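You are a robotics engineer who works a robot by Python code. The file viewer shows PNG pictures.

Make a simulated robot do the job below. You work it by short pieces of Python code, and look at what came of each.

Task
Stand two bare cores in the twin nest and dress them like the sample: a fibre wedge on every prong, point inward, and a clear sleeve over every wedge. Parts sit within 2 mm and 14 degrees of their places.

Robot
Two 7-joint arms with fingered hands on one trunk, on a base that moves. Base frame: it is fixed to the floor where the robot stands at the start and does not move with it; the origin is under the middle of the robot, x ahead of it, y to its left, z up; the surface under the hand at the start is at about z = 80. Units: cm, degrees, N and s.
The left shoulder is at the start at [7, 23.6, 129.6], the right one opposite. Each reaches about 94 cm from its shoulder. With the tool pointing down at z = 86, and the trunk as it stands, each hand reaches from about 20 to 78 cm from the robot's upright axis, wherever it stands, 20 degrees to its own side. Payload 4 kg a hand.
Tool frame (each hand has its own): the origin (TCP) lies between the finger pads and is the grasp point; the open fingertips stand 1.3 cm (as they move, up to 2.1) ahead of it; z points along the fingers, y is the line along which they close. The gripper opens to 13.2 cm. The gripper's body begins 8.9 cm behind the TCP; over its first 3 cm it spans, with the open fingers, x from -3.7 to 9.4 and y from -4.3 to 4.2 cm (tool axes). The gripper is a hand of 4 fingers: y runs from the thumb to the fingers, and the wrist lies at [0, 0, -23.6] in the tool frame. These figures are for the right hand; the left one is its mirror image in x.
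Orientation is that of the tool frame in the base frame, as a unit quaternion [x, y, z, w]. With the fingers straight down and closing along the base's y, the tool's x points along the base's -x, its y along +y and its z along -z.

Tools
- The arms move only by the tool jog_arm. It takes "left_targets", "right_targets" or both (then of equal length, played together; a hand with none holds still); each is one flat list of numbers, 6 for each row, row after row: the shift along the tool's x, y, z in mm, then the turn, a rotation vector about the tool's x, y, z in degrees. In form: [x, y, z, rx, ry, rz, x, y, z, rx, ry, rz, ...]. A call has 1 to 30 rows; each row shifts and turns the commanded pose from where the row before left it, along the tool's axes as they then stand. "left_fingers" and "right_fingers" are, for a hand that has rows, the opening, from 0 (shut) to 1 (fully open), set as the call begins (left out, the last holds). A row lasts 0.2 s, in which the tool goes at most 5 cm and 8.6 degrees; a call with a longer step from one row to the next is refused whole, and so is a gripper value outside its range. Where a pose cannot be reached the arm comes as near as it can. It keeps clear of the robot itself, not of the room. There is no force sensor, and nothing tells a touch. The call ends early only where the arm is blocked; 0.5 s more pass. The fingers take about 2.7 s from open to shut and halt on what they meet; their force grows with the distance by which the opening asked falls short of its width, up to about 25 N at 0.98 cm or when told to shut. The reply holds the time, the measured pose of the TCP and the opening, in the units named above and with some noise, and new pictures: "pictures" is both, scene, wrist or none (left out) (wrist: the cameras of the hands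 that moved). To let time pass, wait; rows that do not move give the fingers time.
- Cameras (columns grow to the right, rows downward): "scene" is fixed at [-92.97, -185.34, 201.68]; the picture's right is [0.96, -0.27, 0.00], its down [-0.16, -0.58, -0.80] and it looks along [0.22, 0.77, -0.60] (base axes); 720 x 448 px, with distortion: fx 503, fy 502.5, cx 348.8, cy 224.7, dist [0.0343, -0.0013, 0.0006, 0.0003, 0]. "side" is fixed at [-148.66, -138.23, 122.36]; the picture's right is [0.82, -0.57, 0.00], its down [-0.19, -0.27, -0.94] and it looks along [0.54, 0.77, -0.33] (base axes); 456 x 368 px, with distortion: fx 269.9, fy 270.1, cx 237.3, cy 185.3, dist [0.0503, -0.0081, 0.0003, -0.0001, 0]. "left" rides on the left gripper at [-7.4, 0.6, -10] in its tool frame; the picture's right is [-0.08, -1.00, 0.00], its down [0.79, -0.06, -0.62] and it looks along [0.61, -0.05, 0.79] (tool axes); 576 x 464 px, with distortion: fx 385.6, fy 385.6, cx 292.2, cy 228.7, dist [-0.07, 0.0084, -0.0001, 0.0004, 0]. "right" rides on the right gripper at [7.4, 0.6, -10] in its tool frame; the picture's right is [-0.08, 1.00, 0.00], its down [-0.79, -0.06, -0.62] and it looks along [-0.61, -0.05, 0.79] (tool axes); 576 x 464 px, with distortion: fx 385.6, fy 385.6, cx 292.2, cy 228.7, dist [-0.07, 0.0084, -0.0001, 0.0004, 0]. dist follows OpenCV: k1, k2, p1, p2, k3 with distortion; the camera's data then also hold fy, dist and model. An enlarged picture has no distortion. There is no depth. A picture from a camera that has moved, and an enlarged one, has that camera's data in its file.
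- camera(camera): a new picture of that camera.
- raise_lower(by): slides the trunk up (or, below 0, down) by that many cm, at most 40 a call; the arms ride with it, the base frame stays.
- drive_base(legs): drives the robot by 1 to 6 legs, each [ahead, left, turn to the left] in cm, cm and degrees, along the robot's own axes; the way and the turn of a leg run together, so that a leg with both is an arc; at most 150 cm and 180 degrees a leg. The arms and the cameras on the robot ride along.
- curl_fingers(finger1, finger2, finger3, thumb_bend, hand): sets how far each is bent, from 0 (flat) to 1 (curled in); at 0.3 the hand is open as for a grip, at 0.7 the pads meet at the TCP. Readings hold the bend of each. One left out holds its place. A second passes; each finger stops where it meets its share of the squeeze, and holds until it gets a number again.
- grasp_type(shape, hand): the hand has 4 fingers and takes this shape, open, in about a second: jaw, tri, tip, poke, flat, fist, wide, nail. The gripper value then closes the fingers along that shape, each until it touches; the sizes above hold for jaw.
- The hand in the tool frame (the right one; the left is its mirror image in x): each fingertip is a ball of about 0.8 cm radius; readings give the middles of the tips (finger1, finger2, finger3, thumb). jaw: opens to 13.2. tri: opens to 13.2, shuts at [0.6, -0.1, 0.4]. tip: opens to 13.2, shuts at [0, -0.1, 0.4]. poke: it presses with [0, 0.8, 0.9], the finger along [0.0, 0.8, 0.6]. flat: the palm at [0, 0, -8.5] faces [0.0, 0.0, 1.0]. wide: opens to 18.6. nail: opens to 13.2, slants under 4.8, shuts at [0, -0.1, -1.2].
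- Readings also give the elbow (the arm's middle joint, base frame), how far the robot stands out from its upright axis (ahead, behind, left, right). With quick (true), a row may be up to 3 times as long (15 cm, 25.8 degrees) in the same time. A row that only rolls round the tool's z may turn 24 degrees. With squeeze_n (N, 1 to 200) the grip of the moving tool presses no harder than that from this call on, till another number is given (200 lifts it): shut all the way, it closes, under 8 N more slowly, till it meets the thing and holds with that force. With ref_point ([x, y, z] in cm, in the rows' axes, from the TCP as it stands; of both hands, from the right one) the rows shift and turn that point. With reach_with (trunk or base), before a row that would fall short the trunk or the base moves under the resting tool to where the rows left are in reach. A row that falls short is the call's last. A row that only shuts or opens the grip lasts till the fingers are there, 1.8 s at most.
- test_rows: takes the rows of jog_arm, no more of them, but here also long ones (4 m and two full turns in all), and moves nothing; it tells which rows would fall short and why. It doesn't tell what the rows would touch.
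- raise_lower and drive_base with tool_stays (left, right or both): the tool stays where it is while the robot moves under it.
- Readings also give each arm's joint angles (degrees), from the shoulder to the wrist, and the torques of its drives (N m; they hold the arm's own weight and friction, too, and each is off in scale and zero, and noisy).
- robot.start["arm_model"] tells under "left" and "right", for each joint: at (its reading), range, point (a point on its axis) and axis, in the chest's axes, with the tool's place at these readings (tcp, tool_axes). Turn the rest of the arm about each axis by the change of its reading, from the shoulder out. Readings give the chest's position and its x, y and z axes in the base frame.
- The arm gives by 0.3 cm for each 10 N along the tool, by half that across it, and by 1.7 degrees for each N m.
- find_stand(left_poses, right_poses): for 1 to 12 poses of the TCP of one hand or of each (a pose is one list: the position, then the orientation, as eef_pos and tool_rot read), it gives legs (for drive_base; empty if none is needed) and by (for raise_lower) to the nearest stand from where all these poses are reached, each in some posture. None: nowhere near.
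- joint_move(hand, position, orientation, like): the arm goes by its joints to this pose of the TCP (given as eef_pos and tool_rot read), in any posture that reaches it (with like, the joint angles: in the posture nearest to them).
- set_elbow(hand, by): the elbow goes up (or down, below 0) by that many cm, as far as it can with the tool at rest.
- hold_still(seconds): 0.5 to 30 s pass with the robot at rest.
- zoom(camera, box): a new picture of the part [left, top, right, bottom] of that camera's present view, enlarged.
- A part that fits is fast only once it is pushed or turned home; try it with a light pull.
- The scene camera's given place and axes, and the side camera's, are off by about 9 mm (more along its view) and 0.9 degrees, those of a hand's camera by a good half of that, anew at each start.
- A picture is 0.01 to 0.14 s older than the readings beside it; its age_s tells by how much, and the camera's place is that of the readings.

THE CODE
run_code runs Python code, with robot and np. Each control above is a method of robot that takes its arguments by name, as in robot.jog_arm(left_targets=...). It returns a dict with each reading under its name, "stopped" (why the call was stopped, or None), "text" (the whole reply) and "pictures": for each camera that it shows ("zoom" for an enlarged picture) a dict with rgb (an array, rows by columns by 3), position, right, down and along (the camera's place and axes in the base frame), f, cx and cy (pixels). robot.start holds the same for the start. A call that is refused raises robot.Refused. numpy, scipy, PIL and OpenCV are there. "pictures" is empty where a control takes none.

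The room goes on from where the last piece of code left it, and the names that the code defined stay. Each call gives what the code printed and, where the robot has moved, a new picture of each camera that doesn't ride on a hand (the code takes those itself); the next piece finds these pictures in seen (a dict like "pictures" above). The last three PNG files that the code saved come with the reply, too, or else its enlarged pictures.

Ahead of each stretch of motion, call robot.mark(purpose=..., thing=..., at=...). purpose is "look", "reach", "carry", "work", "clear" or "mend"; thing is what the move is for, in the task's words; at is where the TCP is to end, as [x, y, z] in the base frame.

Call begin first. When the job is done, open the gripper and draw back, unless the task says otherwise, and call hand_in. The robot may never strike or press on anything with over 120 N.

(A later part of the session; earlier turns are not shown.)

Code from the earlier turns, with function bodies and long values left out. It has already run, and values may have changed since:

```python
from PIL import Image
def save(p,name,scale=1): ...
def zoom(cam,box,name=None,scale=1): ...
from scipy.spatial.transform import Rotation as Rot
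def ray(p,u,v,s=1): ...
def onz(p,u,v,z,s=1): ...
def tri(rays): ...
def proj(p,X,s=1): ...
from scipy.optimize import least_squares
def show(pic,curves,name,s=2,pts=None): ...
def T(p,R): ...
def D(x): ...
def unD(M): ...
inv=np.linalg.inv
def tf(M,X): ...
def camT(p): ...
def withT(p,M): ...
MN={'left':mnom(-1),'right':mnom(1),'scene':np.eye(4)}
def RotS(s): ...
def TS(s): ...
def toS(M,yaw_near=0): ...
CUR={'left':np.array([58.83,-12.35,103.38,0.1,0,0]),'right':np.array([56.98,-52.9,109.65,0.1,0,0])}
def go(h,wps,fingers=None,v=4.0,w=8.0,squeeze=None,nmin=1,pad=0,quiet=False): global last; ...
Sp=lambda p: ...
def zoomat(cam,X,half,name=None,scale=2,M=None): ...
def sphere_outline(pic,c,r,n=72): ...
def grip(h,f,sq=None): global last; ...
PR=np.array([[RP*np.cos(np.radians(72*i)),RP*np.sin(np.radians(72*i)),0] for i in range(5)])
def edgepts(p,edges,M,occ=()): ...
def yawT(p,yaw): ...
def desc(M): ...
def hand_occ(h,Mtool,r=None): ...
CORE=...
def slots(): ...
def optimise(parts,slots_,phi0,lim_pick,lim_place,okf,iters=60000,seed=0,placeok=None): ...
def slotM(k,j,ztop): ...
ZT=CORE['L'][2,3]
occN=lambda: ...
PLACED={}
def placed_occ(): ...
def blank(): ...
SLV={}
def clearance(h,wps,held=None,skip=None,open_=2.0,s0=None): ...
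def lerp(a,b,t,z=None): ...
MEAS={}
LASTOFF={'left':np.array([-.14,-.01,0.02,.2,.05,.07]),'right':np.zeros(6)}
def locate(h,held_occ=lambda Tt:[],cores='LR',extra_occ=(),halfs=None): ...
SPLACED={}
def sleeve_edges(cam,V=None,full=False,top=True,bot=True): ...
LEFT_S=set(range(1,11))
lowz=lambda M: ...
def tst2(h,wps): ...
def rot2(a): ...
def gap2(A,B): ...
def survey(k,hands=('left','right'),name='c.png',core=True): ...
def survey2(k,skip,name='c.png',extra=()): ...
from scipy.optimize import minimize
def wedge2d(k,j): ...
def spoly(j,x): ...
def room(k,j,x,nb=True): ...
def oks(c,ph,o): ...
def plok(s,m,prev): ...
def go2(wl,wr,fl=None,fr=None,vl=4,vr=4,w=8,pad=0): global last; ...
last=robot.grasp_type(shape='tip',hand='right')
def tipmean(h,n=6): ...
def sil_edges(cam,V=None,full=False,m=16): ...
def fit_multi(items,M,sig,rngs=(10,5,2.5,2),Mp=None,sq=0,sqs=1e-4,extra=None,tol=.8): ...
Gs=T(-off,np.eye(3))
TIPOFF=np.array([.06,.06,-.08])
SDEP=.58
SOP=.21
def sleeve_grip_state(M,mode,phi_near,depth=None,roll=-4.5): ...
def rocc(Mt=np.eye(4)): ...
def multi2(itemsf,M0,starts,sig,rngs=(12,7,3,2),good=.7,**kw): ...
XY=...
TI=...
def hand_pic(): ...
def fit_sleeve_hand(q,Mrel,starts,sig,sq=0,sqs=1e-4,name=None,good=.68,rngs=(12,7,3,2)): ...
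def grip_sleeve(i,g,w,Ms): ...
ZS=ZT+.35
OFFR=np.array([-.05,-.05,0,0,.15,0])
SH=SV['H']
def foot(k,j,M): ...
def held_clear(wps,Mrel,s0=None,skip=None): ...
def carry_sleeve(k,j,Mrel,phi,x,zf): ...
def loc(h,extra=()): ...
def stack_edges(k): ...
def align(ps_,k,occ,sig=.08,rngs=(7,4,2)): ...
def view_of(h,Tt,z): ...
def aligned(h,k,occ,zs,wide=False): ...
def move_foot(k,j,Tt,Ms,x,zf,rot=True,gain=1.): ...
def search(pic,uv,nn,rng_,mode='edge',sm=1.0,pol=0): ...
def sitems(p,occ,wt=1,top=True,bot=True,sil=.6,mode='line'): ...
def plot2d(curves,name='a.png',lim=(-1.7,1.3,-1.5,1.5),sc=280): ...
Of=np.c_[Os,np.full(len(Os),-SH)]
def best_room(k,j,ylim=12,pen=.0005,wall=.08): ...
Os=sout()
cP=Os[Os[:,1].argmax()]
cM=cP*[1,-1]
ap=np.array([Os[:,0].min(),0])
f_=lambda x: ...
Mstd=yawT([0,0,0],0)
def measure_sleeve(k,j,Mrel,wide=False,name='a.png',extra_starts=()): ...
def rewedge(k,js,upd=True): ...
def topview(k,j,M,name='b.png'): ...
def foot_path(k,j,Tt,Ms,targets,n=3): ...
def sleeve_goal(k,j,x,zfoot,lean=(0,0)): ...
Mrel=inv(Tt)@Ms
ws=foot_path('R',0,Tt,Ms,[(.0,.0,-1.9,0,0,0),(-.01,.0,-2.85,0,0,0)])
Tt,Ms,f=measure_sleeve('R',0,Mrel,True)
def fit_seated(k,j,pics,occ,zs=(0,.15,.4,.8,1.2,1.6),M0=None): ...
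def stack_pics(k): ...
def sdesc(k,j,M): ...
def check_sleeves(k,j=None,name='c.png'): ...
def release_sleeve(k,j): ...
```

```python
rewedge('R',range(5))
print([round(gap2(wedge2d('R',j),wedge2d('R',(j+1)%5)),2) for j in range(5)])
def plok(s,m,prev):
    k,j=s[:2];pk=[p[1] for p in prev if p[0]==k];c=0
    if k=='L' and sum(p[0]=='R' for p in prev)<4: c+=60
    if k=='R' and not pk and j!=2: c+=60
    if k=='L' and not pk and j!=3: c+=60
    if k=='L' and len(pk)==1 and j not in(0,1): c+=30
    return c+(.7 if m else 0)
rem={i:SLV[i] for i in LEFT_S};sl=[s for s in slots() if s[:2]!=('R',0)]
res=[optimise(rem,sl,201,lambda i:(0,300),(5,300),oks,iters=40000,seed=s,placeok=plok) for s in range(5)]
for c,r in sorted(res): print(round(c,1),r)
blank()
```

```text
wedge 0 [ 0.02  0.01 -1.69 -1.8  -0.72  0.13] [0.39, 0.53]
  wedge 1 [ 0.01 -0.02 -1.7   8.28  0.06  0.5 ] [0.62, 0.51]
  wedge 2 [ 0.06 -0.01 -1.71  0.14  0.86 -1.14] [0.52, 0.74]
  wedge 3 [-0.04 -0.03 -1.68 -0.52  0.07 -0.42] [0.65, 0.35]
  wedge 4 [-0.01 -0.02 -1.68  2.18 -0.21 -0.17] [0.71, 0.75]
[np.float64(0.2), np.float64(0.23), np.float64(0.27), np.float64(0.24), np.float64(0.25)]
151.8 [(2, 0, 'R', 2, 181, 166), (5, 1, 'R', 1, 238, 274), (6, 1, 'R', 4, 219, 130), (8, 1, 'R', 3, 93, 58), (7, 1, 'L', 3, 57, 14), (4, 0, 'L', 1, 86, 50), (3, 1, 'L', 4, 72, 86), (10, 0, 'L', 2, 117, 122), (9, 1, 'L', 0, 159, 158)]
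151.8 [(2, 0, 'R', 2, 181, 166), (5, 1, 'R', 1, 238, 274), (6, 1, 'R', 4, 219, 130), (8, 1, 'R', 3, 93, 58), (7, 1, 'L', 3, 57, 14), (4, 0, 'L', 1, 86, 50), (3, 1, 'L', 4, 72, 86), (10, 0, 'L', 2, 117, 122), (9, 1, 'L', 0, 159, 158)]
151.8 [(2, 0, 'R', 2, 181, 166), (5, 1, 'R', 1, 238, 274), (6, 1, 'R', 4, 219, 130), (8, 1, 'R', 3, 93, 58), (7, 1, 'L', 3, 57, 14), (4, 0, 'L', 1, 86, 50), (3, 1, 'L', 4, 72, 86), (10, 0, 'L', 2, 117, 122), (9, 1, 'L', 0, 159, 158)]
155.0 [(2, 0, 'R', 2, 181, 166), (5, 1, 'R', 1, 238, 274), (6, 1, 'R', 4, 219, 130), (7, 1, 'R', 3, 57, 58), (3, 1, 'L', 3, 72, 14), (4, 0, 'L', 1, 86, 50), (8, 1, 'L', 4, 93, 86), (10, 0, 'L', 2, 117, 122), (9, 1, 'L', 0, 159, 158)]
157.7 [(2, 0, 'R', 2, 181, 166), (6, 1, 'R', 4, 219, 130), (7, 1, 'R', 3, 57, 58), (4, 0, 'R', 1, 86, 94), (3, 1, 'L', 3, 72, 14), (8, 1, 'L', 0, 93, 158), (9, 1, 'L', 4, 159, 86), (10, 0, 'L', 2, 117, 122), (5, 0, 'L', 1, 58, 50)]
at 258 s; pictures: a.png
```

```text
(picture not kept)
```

```python
PLAN=sorted(res)[0][1]
def approach_sleeve(i,mode,phi):
    g=sleeve_grip_state(SLV[i],mode,phi);hv=g-OFFR;hv[2]+=2.3
    a=CUR['right'].copy();a[2]+=1.2;b=lerp(a,hv,.15,a[2]+.8);c=lerp(a,hv,.88,91.5);c[3:]=hv[3:]
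    wps=[a,b,c,hv];cl=clearance('right',wps[1:],s0=a,open_=2.3);t=tst2('right',wps);print('clear',cl,t);assert cl[0]>.25 and t.startswith('every')
    robot.mark(purpose='reach',thing='clear sleeve',at=[float(x) for x in g[:3]])
    go('right',wps,v=[1.0,3,4,2],pad=1)
    Tt=TS(CUR['right']+OFFR);p=view_of('right',Tt,zoomat('right',tf(SLV[i],[0,0,-2.6]),76))
    M,info=multi2(sitems(p,rocc(Tt),mode='ridge'),SLV[i],XY,[.3,.3,.1,.1,.1,4],rngs=(16,9,4,2),good=.62);print('sleeve',i,(desc(M)-desc(SLV[i]))[:4].round(2),info['inl']);assert info['inl']>.45
    M=yawT(M[:3,3],desc(M)[3]);g=sleeve_grip_state(M,mode,phi);w=toS(TS(CUR['right'])@inv(Tt)@TS(g),CUR['right'][3]);w[4:]=CUR['right'][4:]
    return g,w,M
def centred(k,j,yaw):
    def f(x):
        m=room(k,j,[x[0],x[1],yaw]);return -min([m[0]-.085]+[v-.01 for v in m[1:]])
    r=minimize(f,[-.04,0],method='Nelder-Mead',options=dict(xatol=1e-3,fatol=1e-4,initial_simplex=[[-.04,0],[.02,0],[-.04,.05]]));return r.x,np.round(room(k,j,[*r.x,yaw]),3)
def rim_lo(yaw,lean): return (tf(inv(slotM('R',0,0))@sleeve_goal('R',0,[0,0,yaw],0,lean),Of)[:,2]).min()
def rim_hi(yaw,lean): return (tf(inv(slotM('R',0,0))@sleeve_goal('R',0,[0,0,yaw],0,lean),Of)[:,2]).max()
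def wyaw(k,j): return desc(inv(slotM(k,j,ZT))@PLACED[(k,j)])[3]
def carry_sleeve(k,j,Mrel,phi,x,zf,lean):
    tg=toS(sleeve_goal(k,j,x,zf,lean)@inv(Mrel),phi-90)-OFFR
    a=CUR['right'].copy();z0=a[2];a[2]+=1.9;ztop=z0+(90.0-81.05)
    for f1,z1,f2 in((.12,z0+5.5,.5),(.06,z0+6,.3),(.02,z0+7,.15),(0,z0+7.3,.12)):
        b=lerp(a,tg,f1,z1);c=lerp(a,tg,f2,ztop);d=lerp(a,tg,.93,max(tg[2]+.6,ztop-.3));d[3:]=tg[3:];wps=[a,b,c,d,tg]
        cl=held_clear(wps[1:-1],Mrel,s0=a)
        if cl[0]>.8: break
    c2=clearance('right',wps[1:],s0=a,open_=1.7);t=tst2('right',wps);print('clear',cl,c2,t);assert cl[0]>.5 and c2[0]>.2 and t.startswith('every')
    robot.mark(purpose='carry',thing='clear sleeve',at=[float(x) for x in tf(CORE[k],PR[j])+[0,0,1.8]])
    go('right',wps,v=[.8,2,2.8,2.8,1],pad=1);LASTOFF['right']=OFFR.copy()
def fetch(i,mode,k,j,p0,p1,xy,yaw,lean):
    global Mrel,Tt,Ms,f
    g,w,M=approach_sleeve(i,mode,p0);Mrel,info=grip_sleeve(i,g,w,M);assert info['inl']>.5 and last['right_grip_width']>.9
    top_=ZS if any(q[0]==k for q in SPLACED) else ZT
    carry_sleeve(k,j,Mrel,p1,[xy[0],xy[1],yaw],top_+.5-rim_lo(yaw,lean),lean)
    Tt,Ms,f=measure_sleeve(k,j,Mrel,True);Mrel=inv(Tt)@Ms
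def step(k,j,targets,v=.3,w=1.5,wide=False,show2=True):
    global Mrel,Tt,Ms,f
    go('right',foot_path(k,j,Tt,Ms,targets),v=v,w=w,pad=1,quiet=True)
    Tt,Ms,f=measure_sleeve(k,j,Mrel,wide);Mrel=inv(Tt)@Ms
    if show2: topview(k,j,Ms)
YW=wyaw('R',2);C0,m=centred('R',2,YW);print(YW,C0,m);LN=(-10,0)
fetch(2,0,'R',2,181,166,C0+[.1,0],YW,LN)
```

```text
0.141 [ 0.024 -0.008] [0.138 0.087 0.132]
clear (np.float64(0.88), 's2', 1, [56.0, -44.7, 89.6, 90.5]) every row is in reach
right cmd [ 55.98 -44.72  89.65  90.54  -4.65   0.  ] read-cmd [-0.03 -0.08  0.02  0.19 -0.13  0.21] w 2.78 j [105.0, 44.3, -126.5, 112.6, -64.3, 4.3, -25.8] t 261.0
sleeve 2 [ -0.09   0.19  -0.04 359.32] 0.67
clear (np.float64(0.22), 's7', 3, [55.9, -44.5, 87.3, 89.9])
before closing [ 0.12 -0.    0.05] {'inl': 0.74, 'per': [(0.9, 62), (0.53, 62), (0.81, 32)], 'sq': 0.0}
right width 1.29 tips [-0.01, 1.41, 0.4] [-0.01, -1.6, 0.41] None t 263.4
in hand [ 0.05  0.08  0.02 -0.82 -1.29  2.01] [ 0.26  0.15 -0.2 ] {'inl': 0.75, 'per': [(1.0, 51), (0.56, 62), (0.7, 27)], 'sq': -0.004} [[1.34, -0.25, -0.44], [-1.66, -0.14, -0.63]]
clear (np.float64(1.1), 'coreR', [55.3, -27.7, 96.0, 74.1, -13.7, 0.8]) (np.float64(2.27), 's7', 3, [55.9, -44.4, 89.4, 89.8]) every row is in reach
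right cmd [ 55.28 -26.47  95.41  74.12 -13.67   0.85] read-cmd [ 0.03  0.06  0.22 -0.01 -0.14  0.09] w 0.0 j [102.4, 21.7, -111.5, 103.4, -70.2, 21.0, 7.0] t 267.4
  foot [  0.23  -0.01   2.82   0.44 -10.15  -0.01] rim z 2.65 2.97 0.04 [0.19, 0.06, 0.05, 0.0, 0.0, 0.0] al 0.51 0.62 tries 16
  slip [ 0.02  0.01 -0.02  0.07 -0.29  0.35] room [0.008 0.211 0.256] off [-0.12 -0.02  0.12 -0.06  0.28 -0.05] balls [[-0.22, -0.6], [-0.13, -0.48]]
at 267 s; pictures: scene, side, b.png, a.png
```

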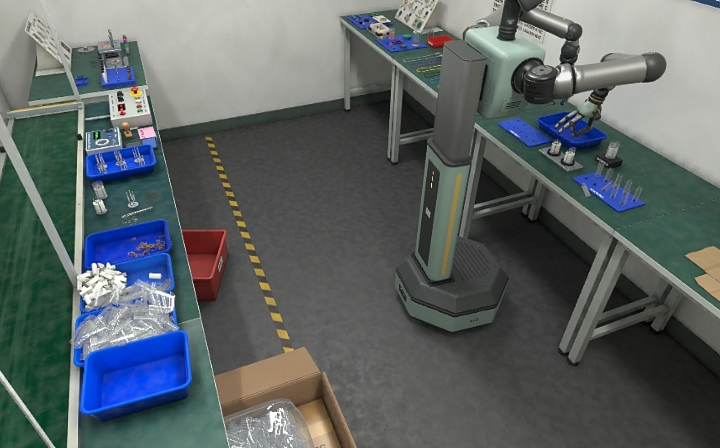

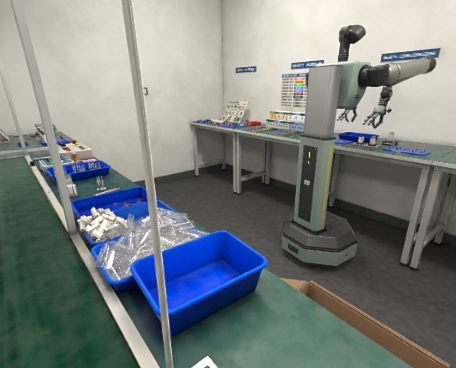

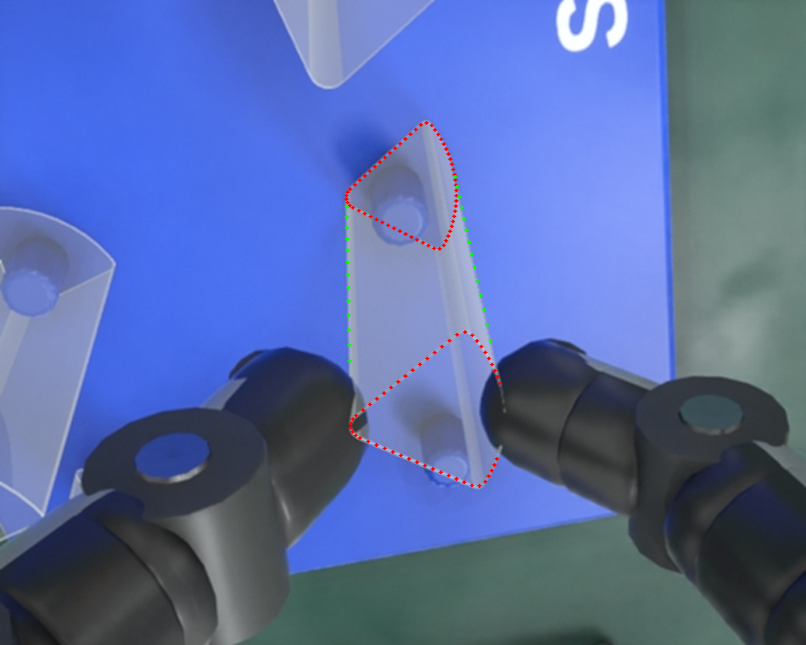

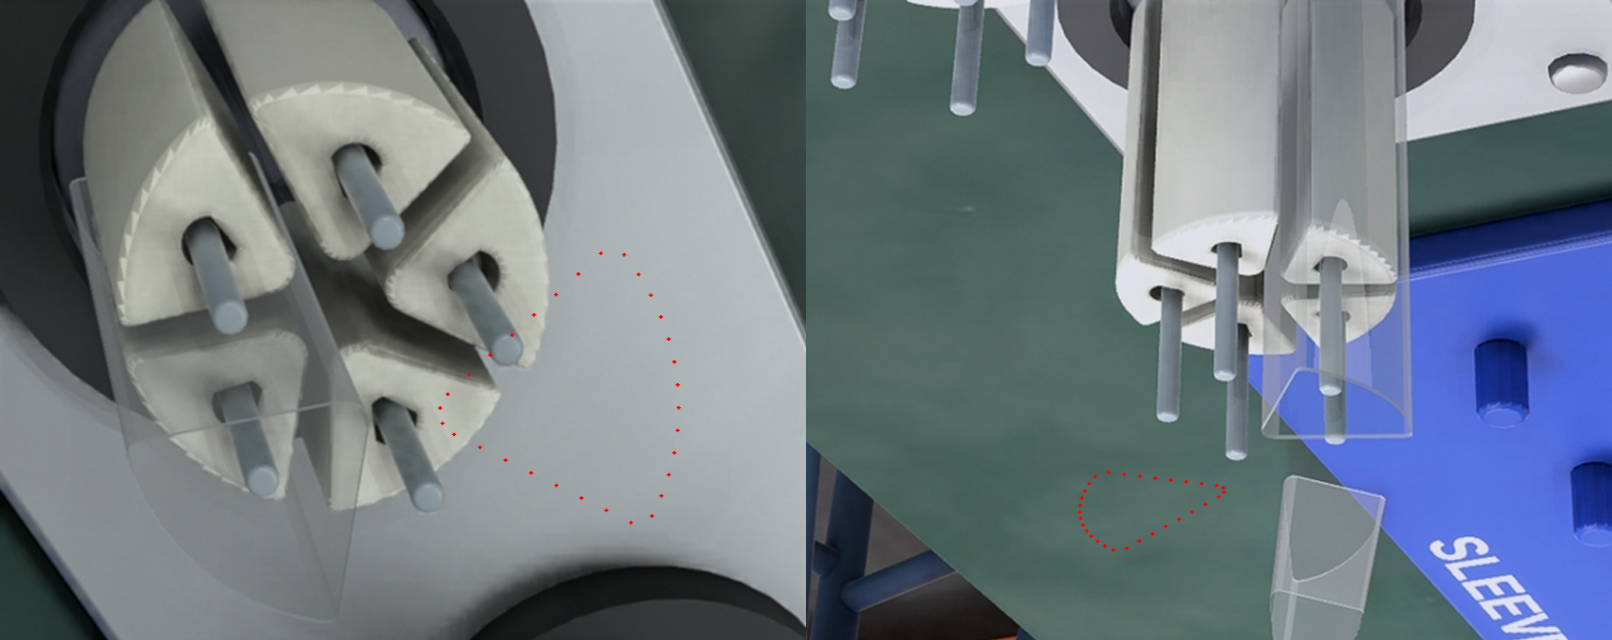

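```python
TIPOFF=np.array([-.08,.06,-.08]);GREL={m:TS(sleeve_grip_state(Mstd,m,180*m)) for m in(0,1)}
zoom('scene',[560,160,650,216],'a.png',1.6)
zoomat('left',[53,-46,82],60,'b.png',1.5)
p=robot.camera(camera='right')['pictures']['right'];save(p,'c.png',1.4)
```

```text
at 267 s; pictures: a.png, b.png, c.png
```

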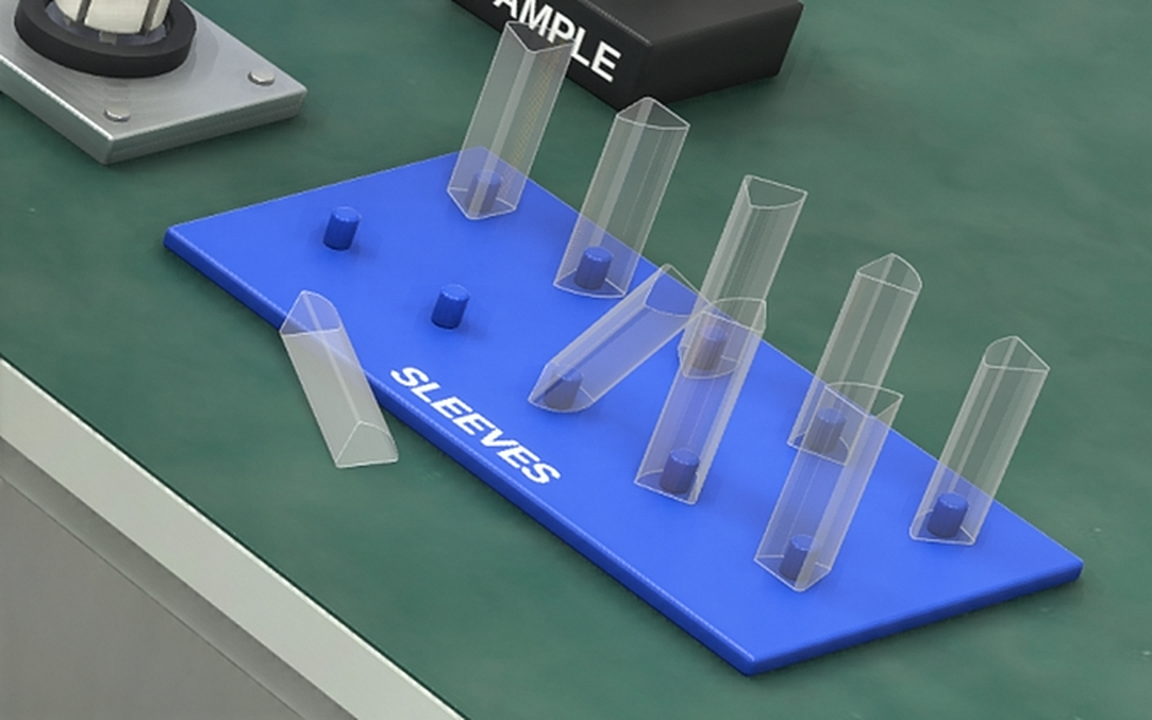

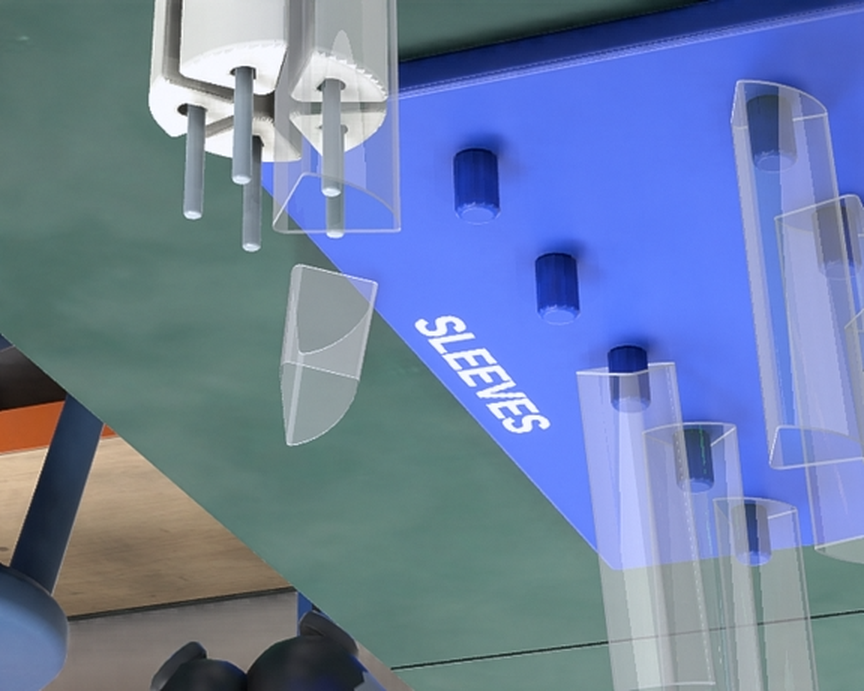

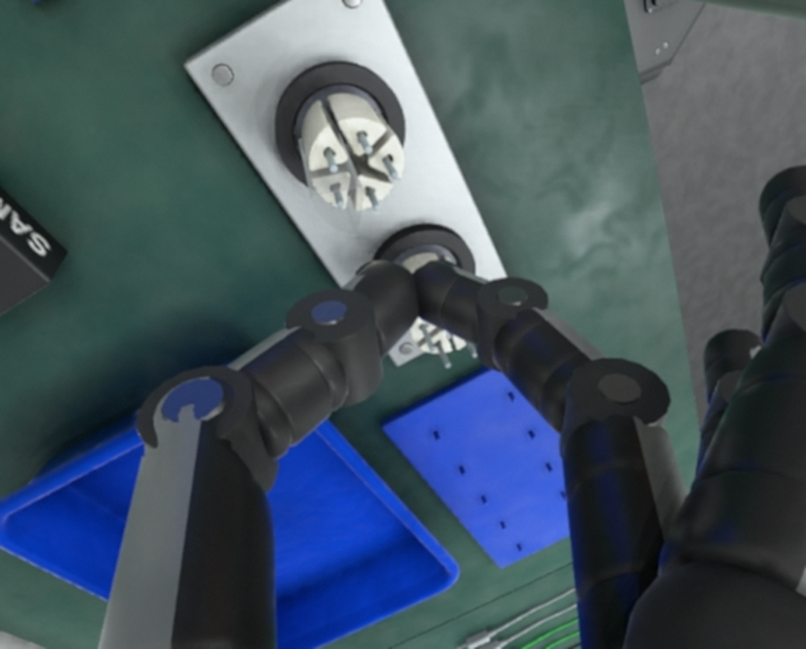

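```python
ps=Sp(zoom('scene',[560,160,650,216]));ps=withT(ps,Gs@camT(ps));ps['sm']=1.1
Tl=TS(CUR['left']+LASTOFF['left']);nl,Tl=locate('left',extra_occ=[]);pl=view_of('left',Tl,zoomat('left',[53,-46,82],60))
def pfit(obs,M0s):
    best=None
    for M0 in M0s:
        f_=lambda x:np.concatenate([(proj(p,tf(M0@D(x),P),s)[0]-uv)/s for p,s,P,uv in obs])
        so=least_squares(f_,np.zeros(6),loss='soft_l1',f_scale=2)
        if best is None or so.cost<best[0]: best=so.cost,M0@D(so.x),so.fun
    print(round(best[0],1),best[2].round(1));return best[1]
# frame: z=0 is the raised end on the board
out=[]
for A_,B_ in((cP,cM),(cM,cP)):
    obs=[(ps,1.6,[*A_,0],(303,291)),(ps,1.6,[*A_,-SH],(361,421)),(ps,1.6,[*B_,-SH],(398,462)),(ps,1.6,[*ap,-SH],(334,465)),(ps,1.6,[*ap,0],(280,334)),
         (pl,1.5,[*A_,0],(303,353)),(pl,1.5,[*B_,0],(377,283)),(pl,1.5,[*ap,0],(294,266)),(pl,1.5,[*A_,-SH],(291,444)),(pl,1.5,[*B_,-SH],(359,379))]
    out.append(pfit(obs,[T([52,-43,81.7],Rot.from_euler('z',-25,degrees=True)*Rot.from_euler('x',-85,degrees=True)*Rot.from_euler('z',a,degrees=True)) for a in(0,90,180,270)]))
for M in out: print(M.round(2))
```

```text
L158 fit 0.58 413 tool-cmd [-0.11  0.19 -0.    0.09 -0.17 -0.04]
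544.5 [  -0.2    0.2    1.7    1.   -63.6   -4.3    8.8    0.3    4.8   -0.    -1.6   -0.7 -102.7   -0.     7.5    0.3    2.2   -0.4  -90.6   -0.2]
3.8 [ 0.6  0.3  0.1  0.8 -1.1 -1.3  1.7 -0.1  0.3 -0.2 -0.4 -0.4 -0.1 -0.4  0.1  0.6 -0.4  0.1 -0.1 -0.3]
[[ -0.63   0.71   0.31  49.95]
 [  0.13  -0.3    0.94 -43.75]
 [  0.76   0.64   0.1   81.67]
 [  0.     0.     0.     1.  ]]
[[  0.63   0.7    0.33  50.94]
 [ -0.29  -0.18   0.94 -44.1 ]
 [  0.72  -0.69   0.09  81.63]
 [  0.     0.     0.     1.  ]]
at 267 s; pictures: 1652_zoom.png, 1653_zoom.png, 1655_zoom.png
```

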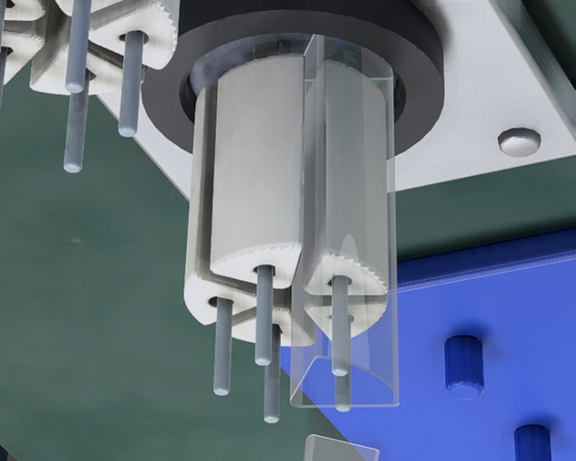

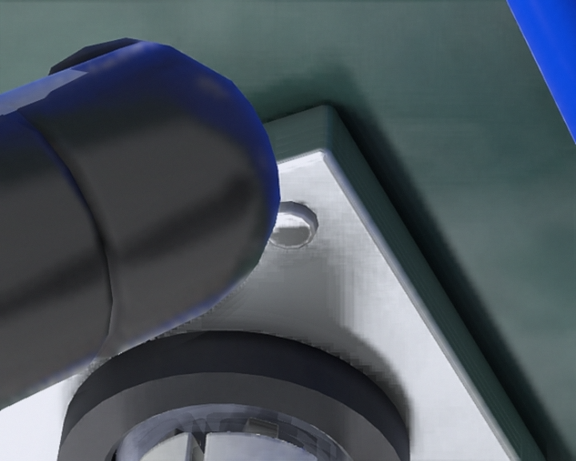

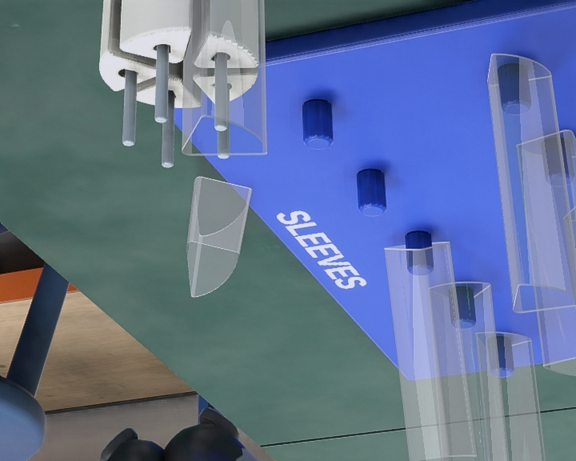

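```python
ML2,info=fit_multi(sitems(ps,[],mode='ridge')+sitems(pl,[],mode='ridge'),out[1],[.1,.1,.1,2,2,3],rngs=(5,3,2));print(ML2.round(2),info)
for nm,P in(('apex0',[*ap,0]),('cP0',[*cP,0]),('cM0',[*cM,0]),('apexH',[*ap,-SH]),('cPH',[*cP,-SH]),('cMH',[*cM,-SH])): print(nm,tf(ML2,P).round(2))
print('lowest',tf(ML2,np.c_[Os,np.zeros(len(Os))])[:,2].min(),tf(ML2,Of)[:,2].min())
# board corners
B1=tri([ray(ps,168,228,1.6)]) if False else None
for uv in[(166,229),(748,658),(1081,562),(482,147)]: print('board',np.round(onz(ps,*uv,81.0,1.6),2))
for uv in[(0,360),(465,718)]: print('table edge',np.round(onz(ps,*uv,80.35,1.6),2))
pl2=view_of('left',Tl,zoomat('left',[57.5,-51,84],52))
best=None
for dirn in range(-100,30,12):
    for th in(22,28,34):
        R_=Rot.from_rotvec(np.radians(th)*np.array([-np.sin(np.radians(dirn)),np.cos(np.radians(dirn)),0]))
        M0=T(SLV[3][:3,3]-[0,0,SH-.35],R_*Rot.from_matrix(SLV[3][:3,:3]))@T([0,0,SH],np.eye(3))
        uv=proj(ps,M0[:3,3],1.6)[0];e=np.linalg.norm(uv-[675,296])
        if best is None or e<best[0]: best=e,M0,dirn,th
print(best[0],best[2:])
ML3,info=multi2(sitems(ps,[],mode='ridge')+sitems(pl2,[],mode='ridge'),best[1],[(0,0,0,0,0,a) for a in(0,10,-10,20,-20)]+XY[1:],[.5,.5,.3,6,6,15],rngs=(20,12,6,3,2));print(desc(ML3),info)
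ims=[show(p,[edgepts(p,sleeve_edges,M)[::2] for M in[ML2,ML3]+[SLV[i] for i in range(4,11)]],None,1.3)[:585] for p in(ps,pl2)];Image.fromarray(np.hstack(ims)).save('a.png')
```

```text
[[  0.61   0.72   0.33  50.91]
 [ -0.29  -0.19   0.94 -44.11]
 [  0.73  -0.67   0.1   81.65]
 [  0.     0.     0.     1.  ]] {'inl': 0.76, 'per': [(0.77, 62), (0.52, 62), (1.0, 32), (0.84, 62), (0.66, 62), (0.97, 32)], 'sq': 0.0}
apex0 [ 50.32 -43.82  80.93]
cP0 [ 51.98 -44.45  81.25]
cM0 [ 50.41 -44.04  82.72]
apexH [ 48.14 -49.95  80.3 ]
cPH [ 49.8  -50.58  80.61]
cMH [ 48.23 -50.17  82.08]
lowest 80.88261991797032 80.24925233601665
board [ 50.45 -37.5   81.  ]
board [ 53.01 -62.95  81.  ]
board [ 66.29 -61.71  81.  ]
board [ 63.82 -36.19  81.  ]
table edge [ 41.31 -41.84  80.35]
table edge [ 43.52 -62.4   80.35]
7.234700179337673 (-100, 28)
[  56.06   -52.692   87.237 -104.928   -2.323  -26.985] {'inl': 0.72, 'per': [(0.82, 62), (0.68, 62), (0.62, 32), (0.77, 62), (0.61, 62), (0.81, 32)], 'sq': 0.0}
at 267 s; pictures: a.png
```

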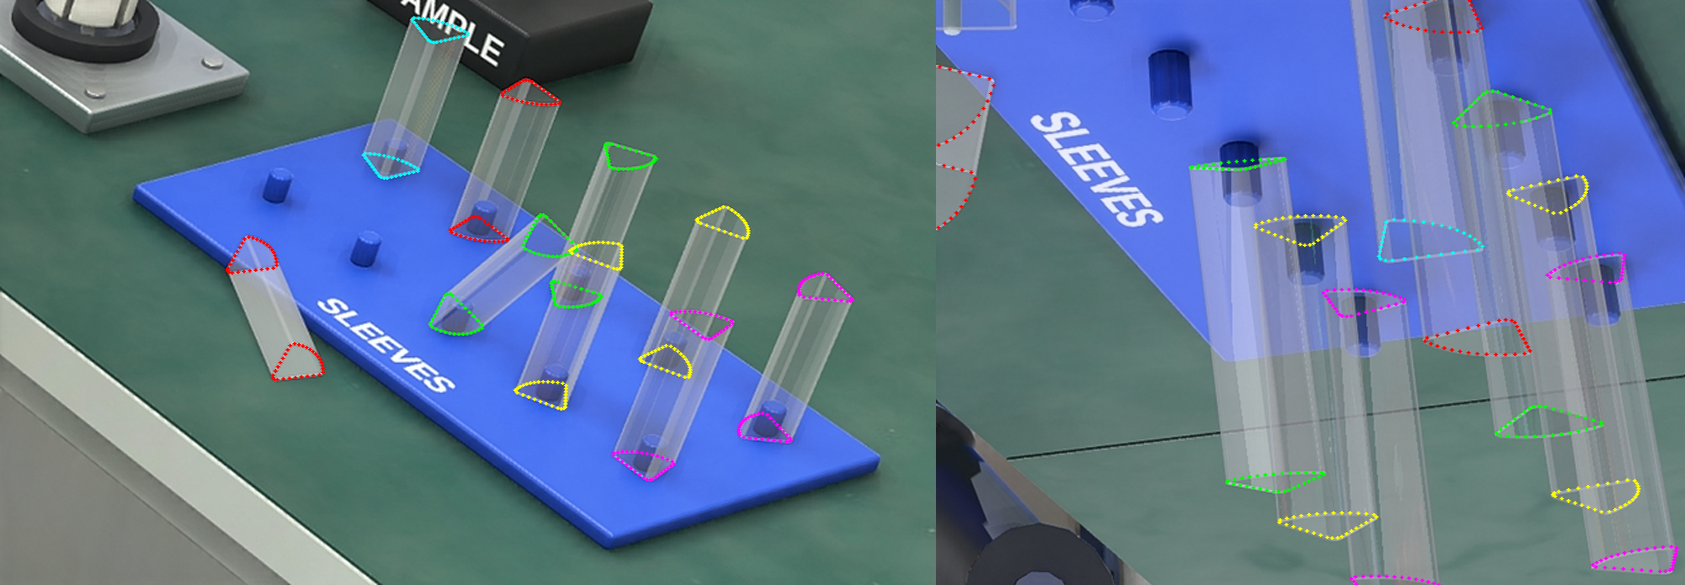

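```python
SLV3=SLV[3].copy();SLV[3]=yawT([56.1,-52.2,87.7],-105)
def oks2(c,ph,o): return oks(c,ph,list(o)+[SLV[3][:3,3],SLV3[:3,3],SLV[4][:3,3]])
import itertools
order=[('R',2)];best=[]
dirs={s[:2]:s[2] for s in slots()}
for rest in ([('R',1),('R',4),('R',3)],[('R',1),('R',3),('R',4)],[('R',4),('R',3),('R',1)],[('R',4),('R',1),('R',3)],[('R',3),('R',4),('R',1)]):
  for Ls in ([('L',3),('L',1)],[('L',3),('L',0)]):
    sl=[('R',2)]+rest+Ls;ids=[5,6,7,8,9,10];al={i:desc(SLV[i])[3] for i in ids}
    free={(i,m):oks2(SLV[i][:3,3],al[i]+180*m,[])>.35 for i in ids for m in(0,1)}
    clash={(i,m):{j for j in ids if j!=i and oks(SLV[i][:3,3],al[i]+180*m,[SLV[j][:3,3]])<=.35} for i in ids for m in(0,1)}
    def rec(n,left,ph,c,r):
        if n==6: best.append((round(c,1),r));return
        for i in left:
            for m in(0,1):
                a=(al[i]+180*m)%360;b=(dirs[sl[n]]+180*m)%360
                if not free[i,m] or clash[i,m]&left or a>300 or not 5<b<300: continue
                rec(n+1,left-{i},b,c+max(abs(a-ph)/8,7)+max(abs(b-a)/8,7)+(abs(a-ph)+abs(b-a))/60,r+[(i,m,*sl[n],round(a),round(b))])
    rec(0,set(ids),164,0,[])
best.sort()
for b in best[:6]: print(b)
print(free,clash);blank()
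```

```text
{(5, 0): np.True_, (5, 1): True, (6, 0): np.True_, (6, 1): np.True_, (7, 0): np.False_, (7, 1): np.True_, (8, 0): np.True_, (8, 1): np.True_, (9, 0): True, (9, 1): np.False_, (10, 0): np.False_, (10, 1): True} {(5, 0): {8, 9}, (5, 1): set(), (6, 0): set(), (6, 1): set(), (7, 0): set(), (7, 1): set(), (8, 0): {10}, (8, 1): {6}, (9, 0): set(), (9, 1): set(), (10, 0): {8}, (10, 1): set()}
at 267 s; pictures: a.png
```

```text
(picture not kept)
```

```python
best=[]
for rest in ([('R',1),('R',4),('R',3)],[('R',1),('R',3),('R',4)],[('R',4),('R',3),('R',1)],[('R',4),('R',1),('R',3)],[('R',3),('R',4),('R',1)],[('R',3),('R',1),('R',4)]):
  for Ls in ([('L',3),('L',1)],[('L',3),('L',0)]):
    sl=[('R',2)]+rest+Ls
    def rec(n,left,ph,c,r):
        if n==6: best.append((round(c,1),r));return
        for i in left:
            for m in(0,1):
                a=(al[i]+180*m+25)%360-25;b=(dirs[sl[n]]+180*m)%360
                if not free[i,m] or clash[i,m]&left or a>300 or not 5<b<312: continue
                rec(n+1,left-{i},b,c+max(abs(a-ph)/8,7)+max(abs(b-a)/8,7)+(abs(a-ph)+abs(b-a))/60,r+[(i,m,*sl[n],round(a),round(b))])
    rec(0,set(ids),164,0,[])
best.sort()
for b in best[:6]: print(b)
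blank()
```

```text
(np.float64(132.1), [(6, 0, 'R', 2, 39, 166), (5, 1, 'R', 1, 238, 274), (10, 1, 'R', 4, 297, 130), (8, 1, 'R', 3, 93, 58), (7, 1, 'L', 3, 57, 14), (9, 0, 'L', 1, -21, 50)])
(np.float64(132.1), [(6, 0, 'R', 2, 39, 166), (10, 1, 'R', 1, 297, 274), (5, 1, 'R', 4, 238, 130), (8, 1, 'R', 3, 93, 58), (7, 1, 'L', 3, 57, 14), (9, 0, 'L', 1, -21, 50)])
(np.float64(134.2), [(6, 0, 'R', 2, 39, 166), (10, 1, 'R', 1, 297, 274), (8, 0, 'R', 3, 273, 238), (5, 1, 'R', 4, 238, 130), (7, 1, 'L', 3, 57, 14), (9, 0, 'L', 1, -21, 50)])
(np.float64(138.3), [(6, 0, 'R', 2, 39, 166), (5, 1, 'R', 1, 238, 274), (10, 1, 'R', 4, 297, 130), (7, 1, 'R', 3, 57, 58), (8, 1, 'L', 3, 93, 14), (9, 0, 'L', 1, -21, 50)])
(np.float64(138.3), [(6, 0, 'R', 2, 39, 166), (10, 1, 'R', 1, 297, 274), (5, 1, 'R', 4, 238, 130), (7, 1, 'R', 3, 57, 58), (8, 1, 'L', 3, 93, 14), (9, 0, 'L', 1, -21, 50)])
(np.float64(144.1), [(9, 0, 'R', 2, -21, 166), (10, 1, 'R', 1, 297, 274), (6, 1, 'R', 4, 219, 130), (8, 1, 'R', 3, 93, 58), (7, 1, 'L', 3, 57, 14), (5, 0, 'L', 1, 58, 50)])
at 267 s; pictures: a.png
```

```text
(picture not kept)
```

```python
PLAN=best[0][1]
def approach_sleeve(i,mode,phi,rise=1.2):
    g=sleeve_grip_state(SLV[i],mode,phi);hv=g-OFFR;hv[2]+=2.3
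    a=CUR['right'].copy();a[2]+=rise;b=lerp(a,hv,.15,a[2]+(.8 if rise else -.2));c=lerp(a,hv,.88,92);c[3:]=hv[3:]
    wps=[a,b,c,hv];cl=clearance('right',wps[1:],s0=a,open_=2.3)
    if cl[0]<.4:
        b=lerp(a,hv,.15,max(a[2]+1.5,94));c=lerp(a,hv,.92,93.5);c[3:]=hv[3:];wps=[a,b,c,hv];cl=clearance('right',wps[1:],s0=a,open_=2.3)
    t=tst2('right',wps);print('clear',cl,t);assert cl[0]>.25 and t.startswith('every')
    robot.mark(purpose='reach',thing='clear sleeve',at=[float(x) for x in g[:3]])
    go('right',wps,v=[1.0,3,4,2],pad=1,fingers=SOP)
    Tt=TS(CUR['right']+OFFR);p=view_of('right',Tt,zoomat('right',tf(SLV[i],[0,0,-2.6]),76))
    M,info=multi2(sitems(p,rocc(Tt),mode='ridge'),SLV[i],XY,[.3,.3,.1,.1,.1,4],rngs=(16,9,4,2),good=.62);print('sleeve',i,unD(inv(SLV[i])@M).round(2),info['inl']);assert info['inl']>.45
    M=yawT(M[:3,3],desc(M)[3]);g=sleeve_grip_state(M,mode,phi);w=toS(TS(CUR['right'])@inv(Tt)@TS(g),CUR['right'][3]);w[4:]=CUR['right'][4:]
    return g,w,M
def around_sleeve(i,g,w,Ms):
    w0=w.copy();w0[2]+=1.2
    cl=clearance('right',[w0,w],skip=('s',i),open_=2.3);print('clear',cl);assert cl[0]>.1
    go('right',[w0,w],v=.9,quiet=True,pad=1)
    Mrel=inv(TS(g))@Ms;z,q=hand_pic()
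    M1,info=fit_sleeve_hand(q,Mrel,XY,(.3,.3,.1,.2,.2,3),name='b.png',good=.6);d=M1[:3,3]-Mrel[:3,3];print('before closing',d.round(2),info)
    return Mrel,M1,d,info
g,w,M6=approach_sleeve(6,0,39,0)
Mrel,M1,d,info=around_sleeve(6,g,w,M6)
ps=Sp(zoomat('scene',tf(SLV[6],[0,0,-1]),30));ps=withT(ps,Gs@camT(ps));ps['sm']=1.5
nl,Tl=locate('left');pl=view_of('left',Tl,zoomat('left',tf(SLV[6],[0,0,-2]),48))
Mw6,i6=multi2(sitems(ps,[],mode='ridge')+sitems(pl,[],mode='ridge'),SLV[6],XY,[.2,.2,.1,.1,.1,3],good=.6);print(desc(Mw6),i6)
Tw=Mw6@inv(M1);F=tf(Tw,np.array(last['right_fingertips'])+TIPOFF)
Image.fromarray(np.hstack([show(p,[sphere_outline(p,F[1],.8)[::2],sphere_outline(p,F[3],.8)[::2],edgepts(p,sleeve_edges,Mw6)[::2]],None,1.4)[:620] for p in(pl,ps)])).save('a.png')
```

```text
clear (np.float64(0.82), 's6', 1, [61.2, -39.2, 89.6, -50.5]) every row is in reach
right cmd [ 61.23 -39.21  89.65 -50.51  -4.65   0.  ] read-cmd [ 0.1  -0.07  0.03  0.15 -0.02  0.04] w 2.68 j [92.0, 42.8, -107.5, 108.1, -69.8, -5.7, 114.7] t 272.4
sleeve 6 [-0.01  0.05 -0.01  0.14  0.14 -0.12] 0.84
clear (np.float64(2.06), 's7', 1, [61.2, -39.2, 87.3, -50.6])
before closing [-0.06 -0.07  0.09] {'inl': 0.71, 'per': [(0.89, 62), (0.65, 62), (0.5, 32)], 'sq': 0.0}
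L159 fit 0.57 411 tool-cmd [-0.14  0.11 -0.02  0.14 -0.19 -0.05]
[ 61.301 -39.243  87.605  39.574   0.005   0.067] {'inl': 0.6, 'per': [(0.1, 62), (0.79, 62), (0.47, 32), (0.66, 62), (0.84, 62), (0.72, 32)], 'sq': 0.0}
at 274 s; pictures: scene, side, b.png, a.png
```

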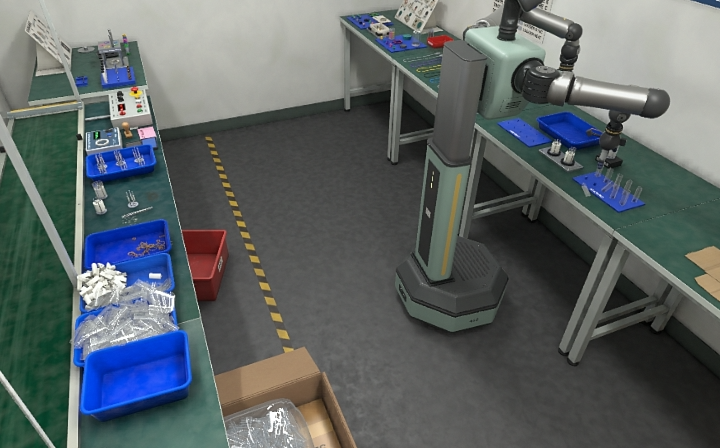

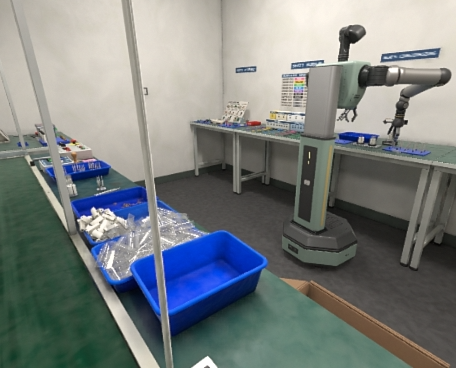

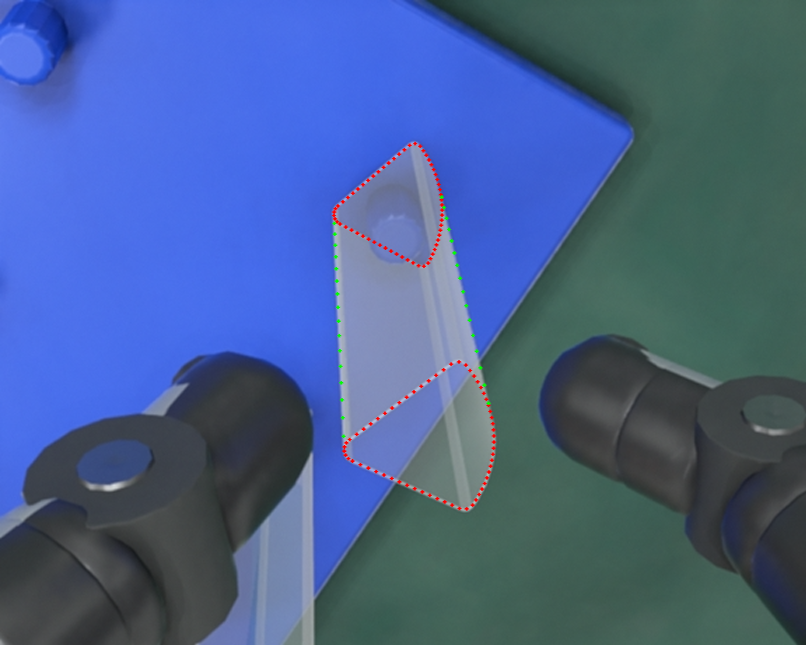

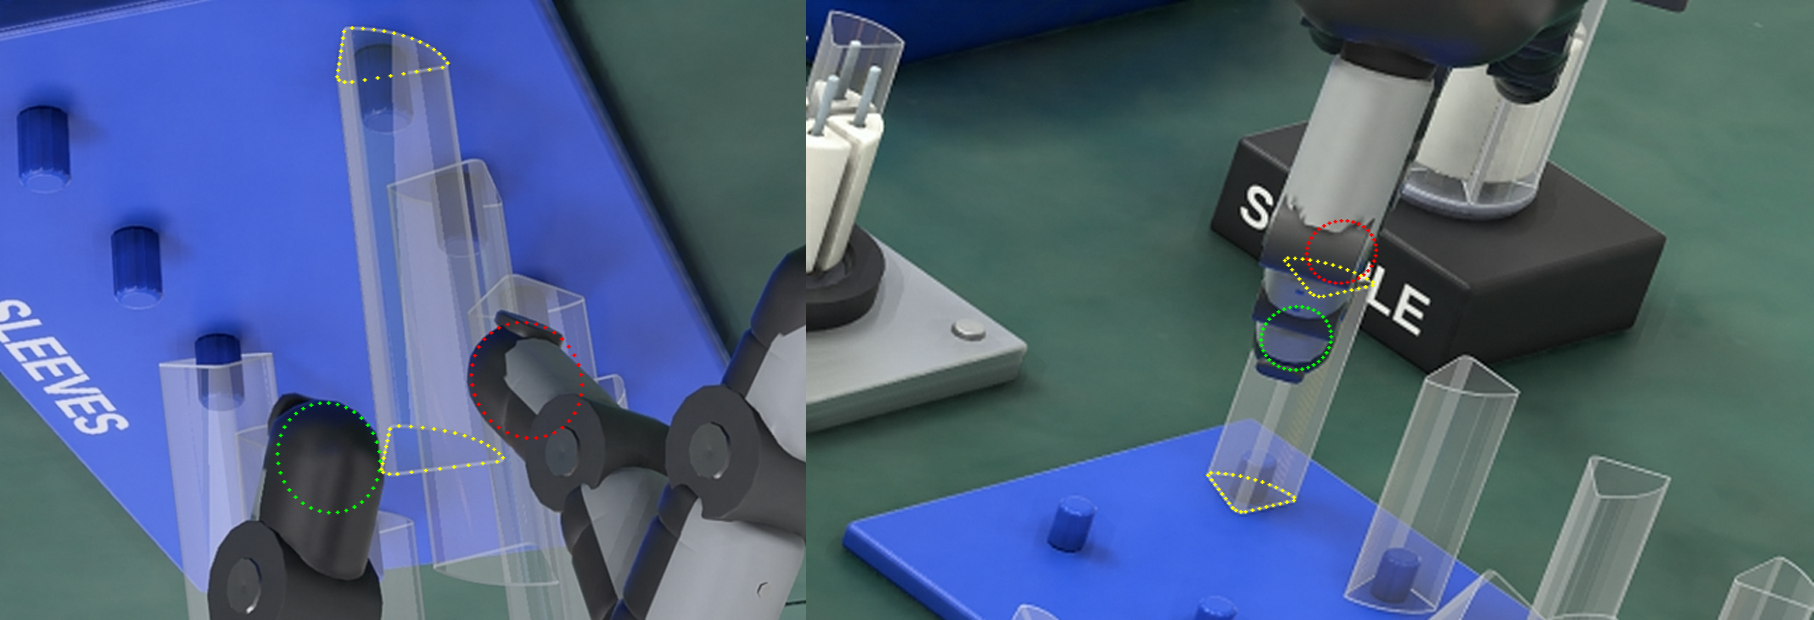

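```python
TIPOFF=np.array([-.05,.06,-.08]);GREL={m:TS(sleeve_grip_state(Mstd,m,180*m)) for m in(0,1)};SQS=3.5
def balls(M): return tf(inv(M),np.array(last['right_fingertips'])[[1,3]]*[0,1,1]+TIPOFF)
def close_on(i,mode,M1):
    global last
    for it in range(3):
        b=tf(inv(M1),np.array([[0,1.6,.5],[0,-1.7,.36]])+TIPOFF);lat=b[1-mode,1]*.7+b[mode,1]*.3 if False else b[:,1].mean();dep=-b[:,2].mean();rad=b[:,0].mean()+.03
        print('  pinch line: lateral',b[:,1].round(2),'depth',round(dep,2),'radial',round(rad,2))
        if abs(lat)<.075 and abs(dep-SDEP)<.2 and abs(rad)<.22: break
        w=CUR['right'].copy();w[:3]+=RotS(w).apply(M1[:3,:3]@np.array([-rad,-lat,dep-SDEP]))*.9;go('right',[w],v=.3,quiet=True,pad=1)
        z,q=hand_pic();M1,info=fit_sleeve_hand(q,M1,XY,(.2,.2,.08,.1,.1,1),good=.6)
    grip('right',0,SQS);z,q=hand_pic()
    M2,info=fit_sleeve_hand(q,M1,XY[:3]+TI,(.2,.2,.05,3,3,8),good=.6)
    print('in hand',unD(inv(M1)@M2).round(2),info['inl'],'balls',balls(M2).round(2).tolist())
    last=robot.hold_still(seconds=.5);z,q=hand_pic();M3,info=fit_sleeve_hand(q,M2,XY[:3]+TI,(.2,.2,.05,3,3,8),name='b.png',good=.6)
    print('then   ',unD(inv(M2)@M3).round(2),info['inl'],'balls',balls(M3).round(2).tolist(),last['right_grip_width'])
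    LEFT_S.discard(i);return M3,info
Mrel,info=close_on(6,0,M1)
```

```text
pinch line: lateral [0.1  0.09] depth 0.49 radial 0.05
  pinch line: lateral [0.04 0.03] depth 0.61 radial -0.03
right width 1.52 tips [0.03, 1.38, 0.44] [0.01, -1.78, 0.39] None t 275.1
in hand [-0.02  0.06  0.01 -0.08 -1.03  0.05] 0.7 balls [[1.38, -0.01, -0.54], [-1.78, -0.02, -0.68]]
then    [ 0.06 -0.    0.01  0.06  2.03  0.09] 0.71 balls [[1.47, -0.02, -0.71], [-1.75, -0.02, -0.67]] 1.2
at 276 s; pictures: scene, side, b.png
```

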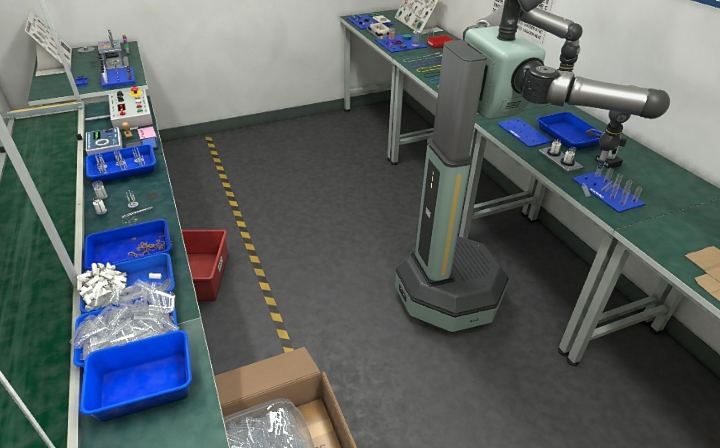

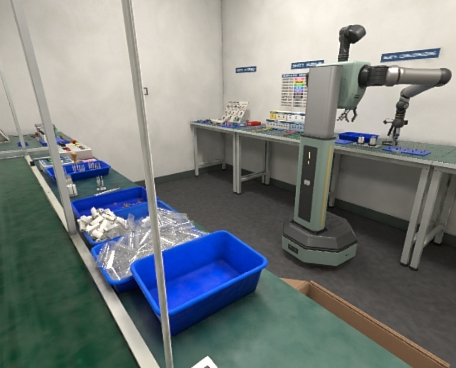

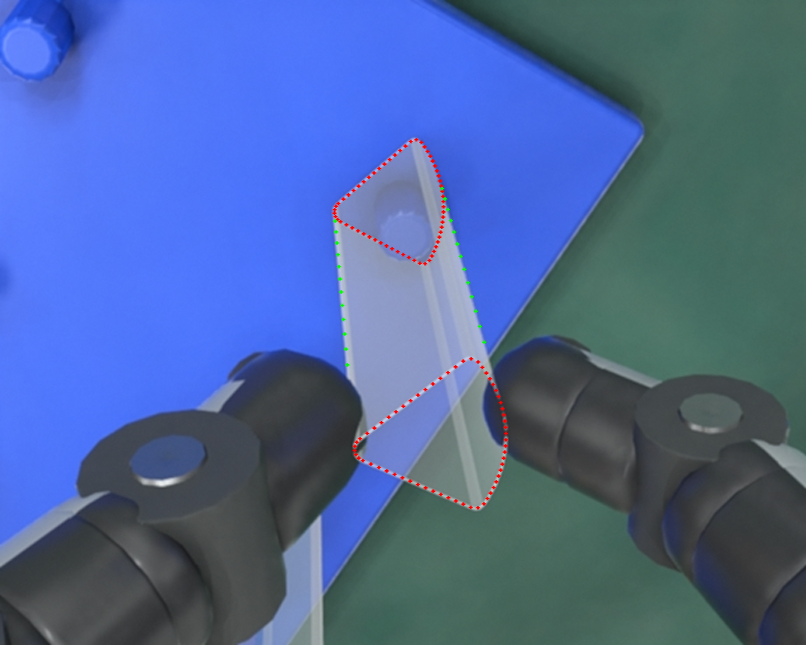

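```python
def deliver(k,j,p1,xy,yaw,lean):
    global Mrel,Tt,Ms,f
    top_=ZS if any(q[0]==k for q in SPLACED) else ZT
    carry_sleeve(k,j,Mrel,p1,[xy[0],xy[1],yaw],top_+.5-rim_lo(yaw,lean),lean)
    assert last['right_grip_width']>.8
    Tt,Ms,f=measure_sleeve(k,j,Mrel,True);Mrel=inv(Tt)@Ms
deliver('R',2,166,C0+[.1,0],YW,LN)
```

```text
clear (np.float64(1.1), 'coreR', [55.6, -27.6, 95.9, 76.2, -15.7, -0.2]) (np.float64(2.18), 'sample', 5, [61.2, -39.2, 89.4, -49.7]) every row is in reach
right cmd [ 55.19 -26.74  95.34  76.25 -15.69  -0.24] read-cmd [-0.08  0.14  0.15 -0.19 -0.36  0.24] w 1.25 j [102.3, 22.2, -112.0, 102.4, -69.7, 23.2, 3.5] t 280.8
  foot [  0.51  -0.09   2.83   0.33 -12.81  -0.04] rim z 2.61 3.01 0.66 [0.8, 0.73, 0.47, 0.21, 0.62, 0.92] al 0.47 0.63 tries 2
  slip [-0.12 -0.02 -0.02 -0.07 -2.88  0.34] room [-0.249  0.304  0.484] off [-0.21  0.06  0.08 -0.16  0.16  0.13] balls [[0.07, -0.62], [-0.08, -0.71]]
at 281 s; pictures: scene, side, a.png
```

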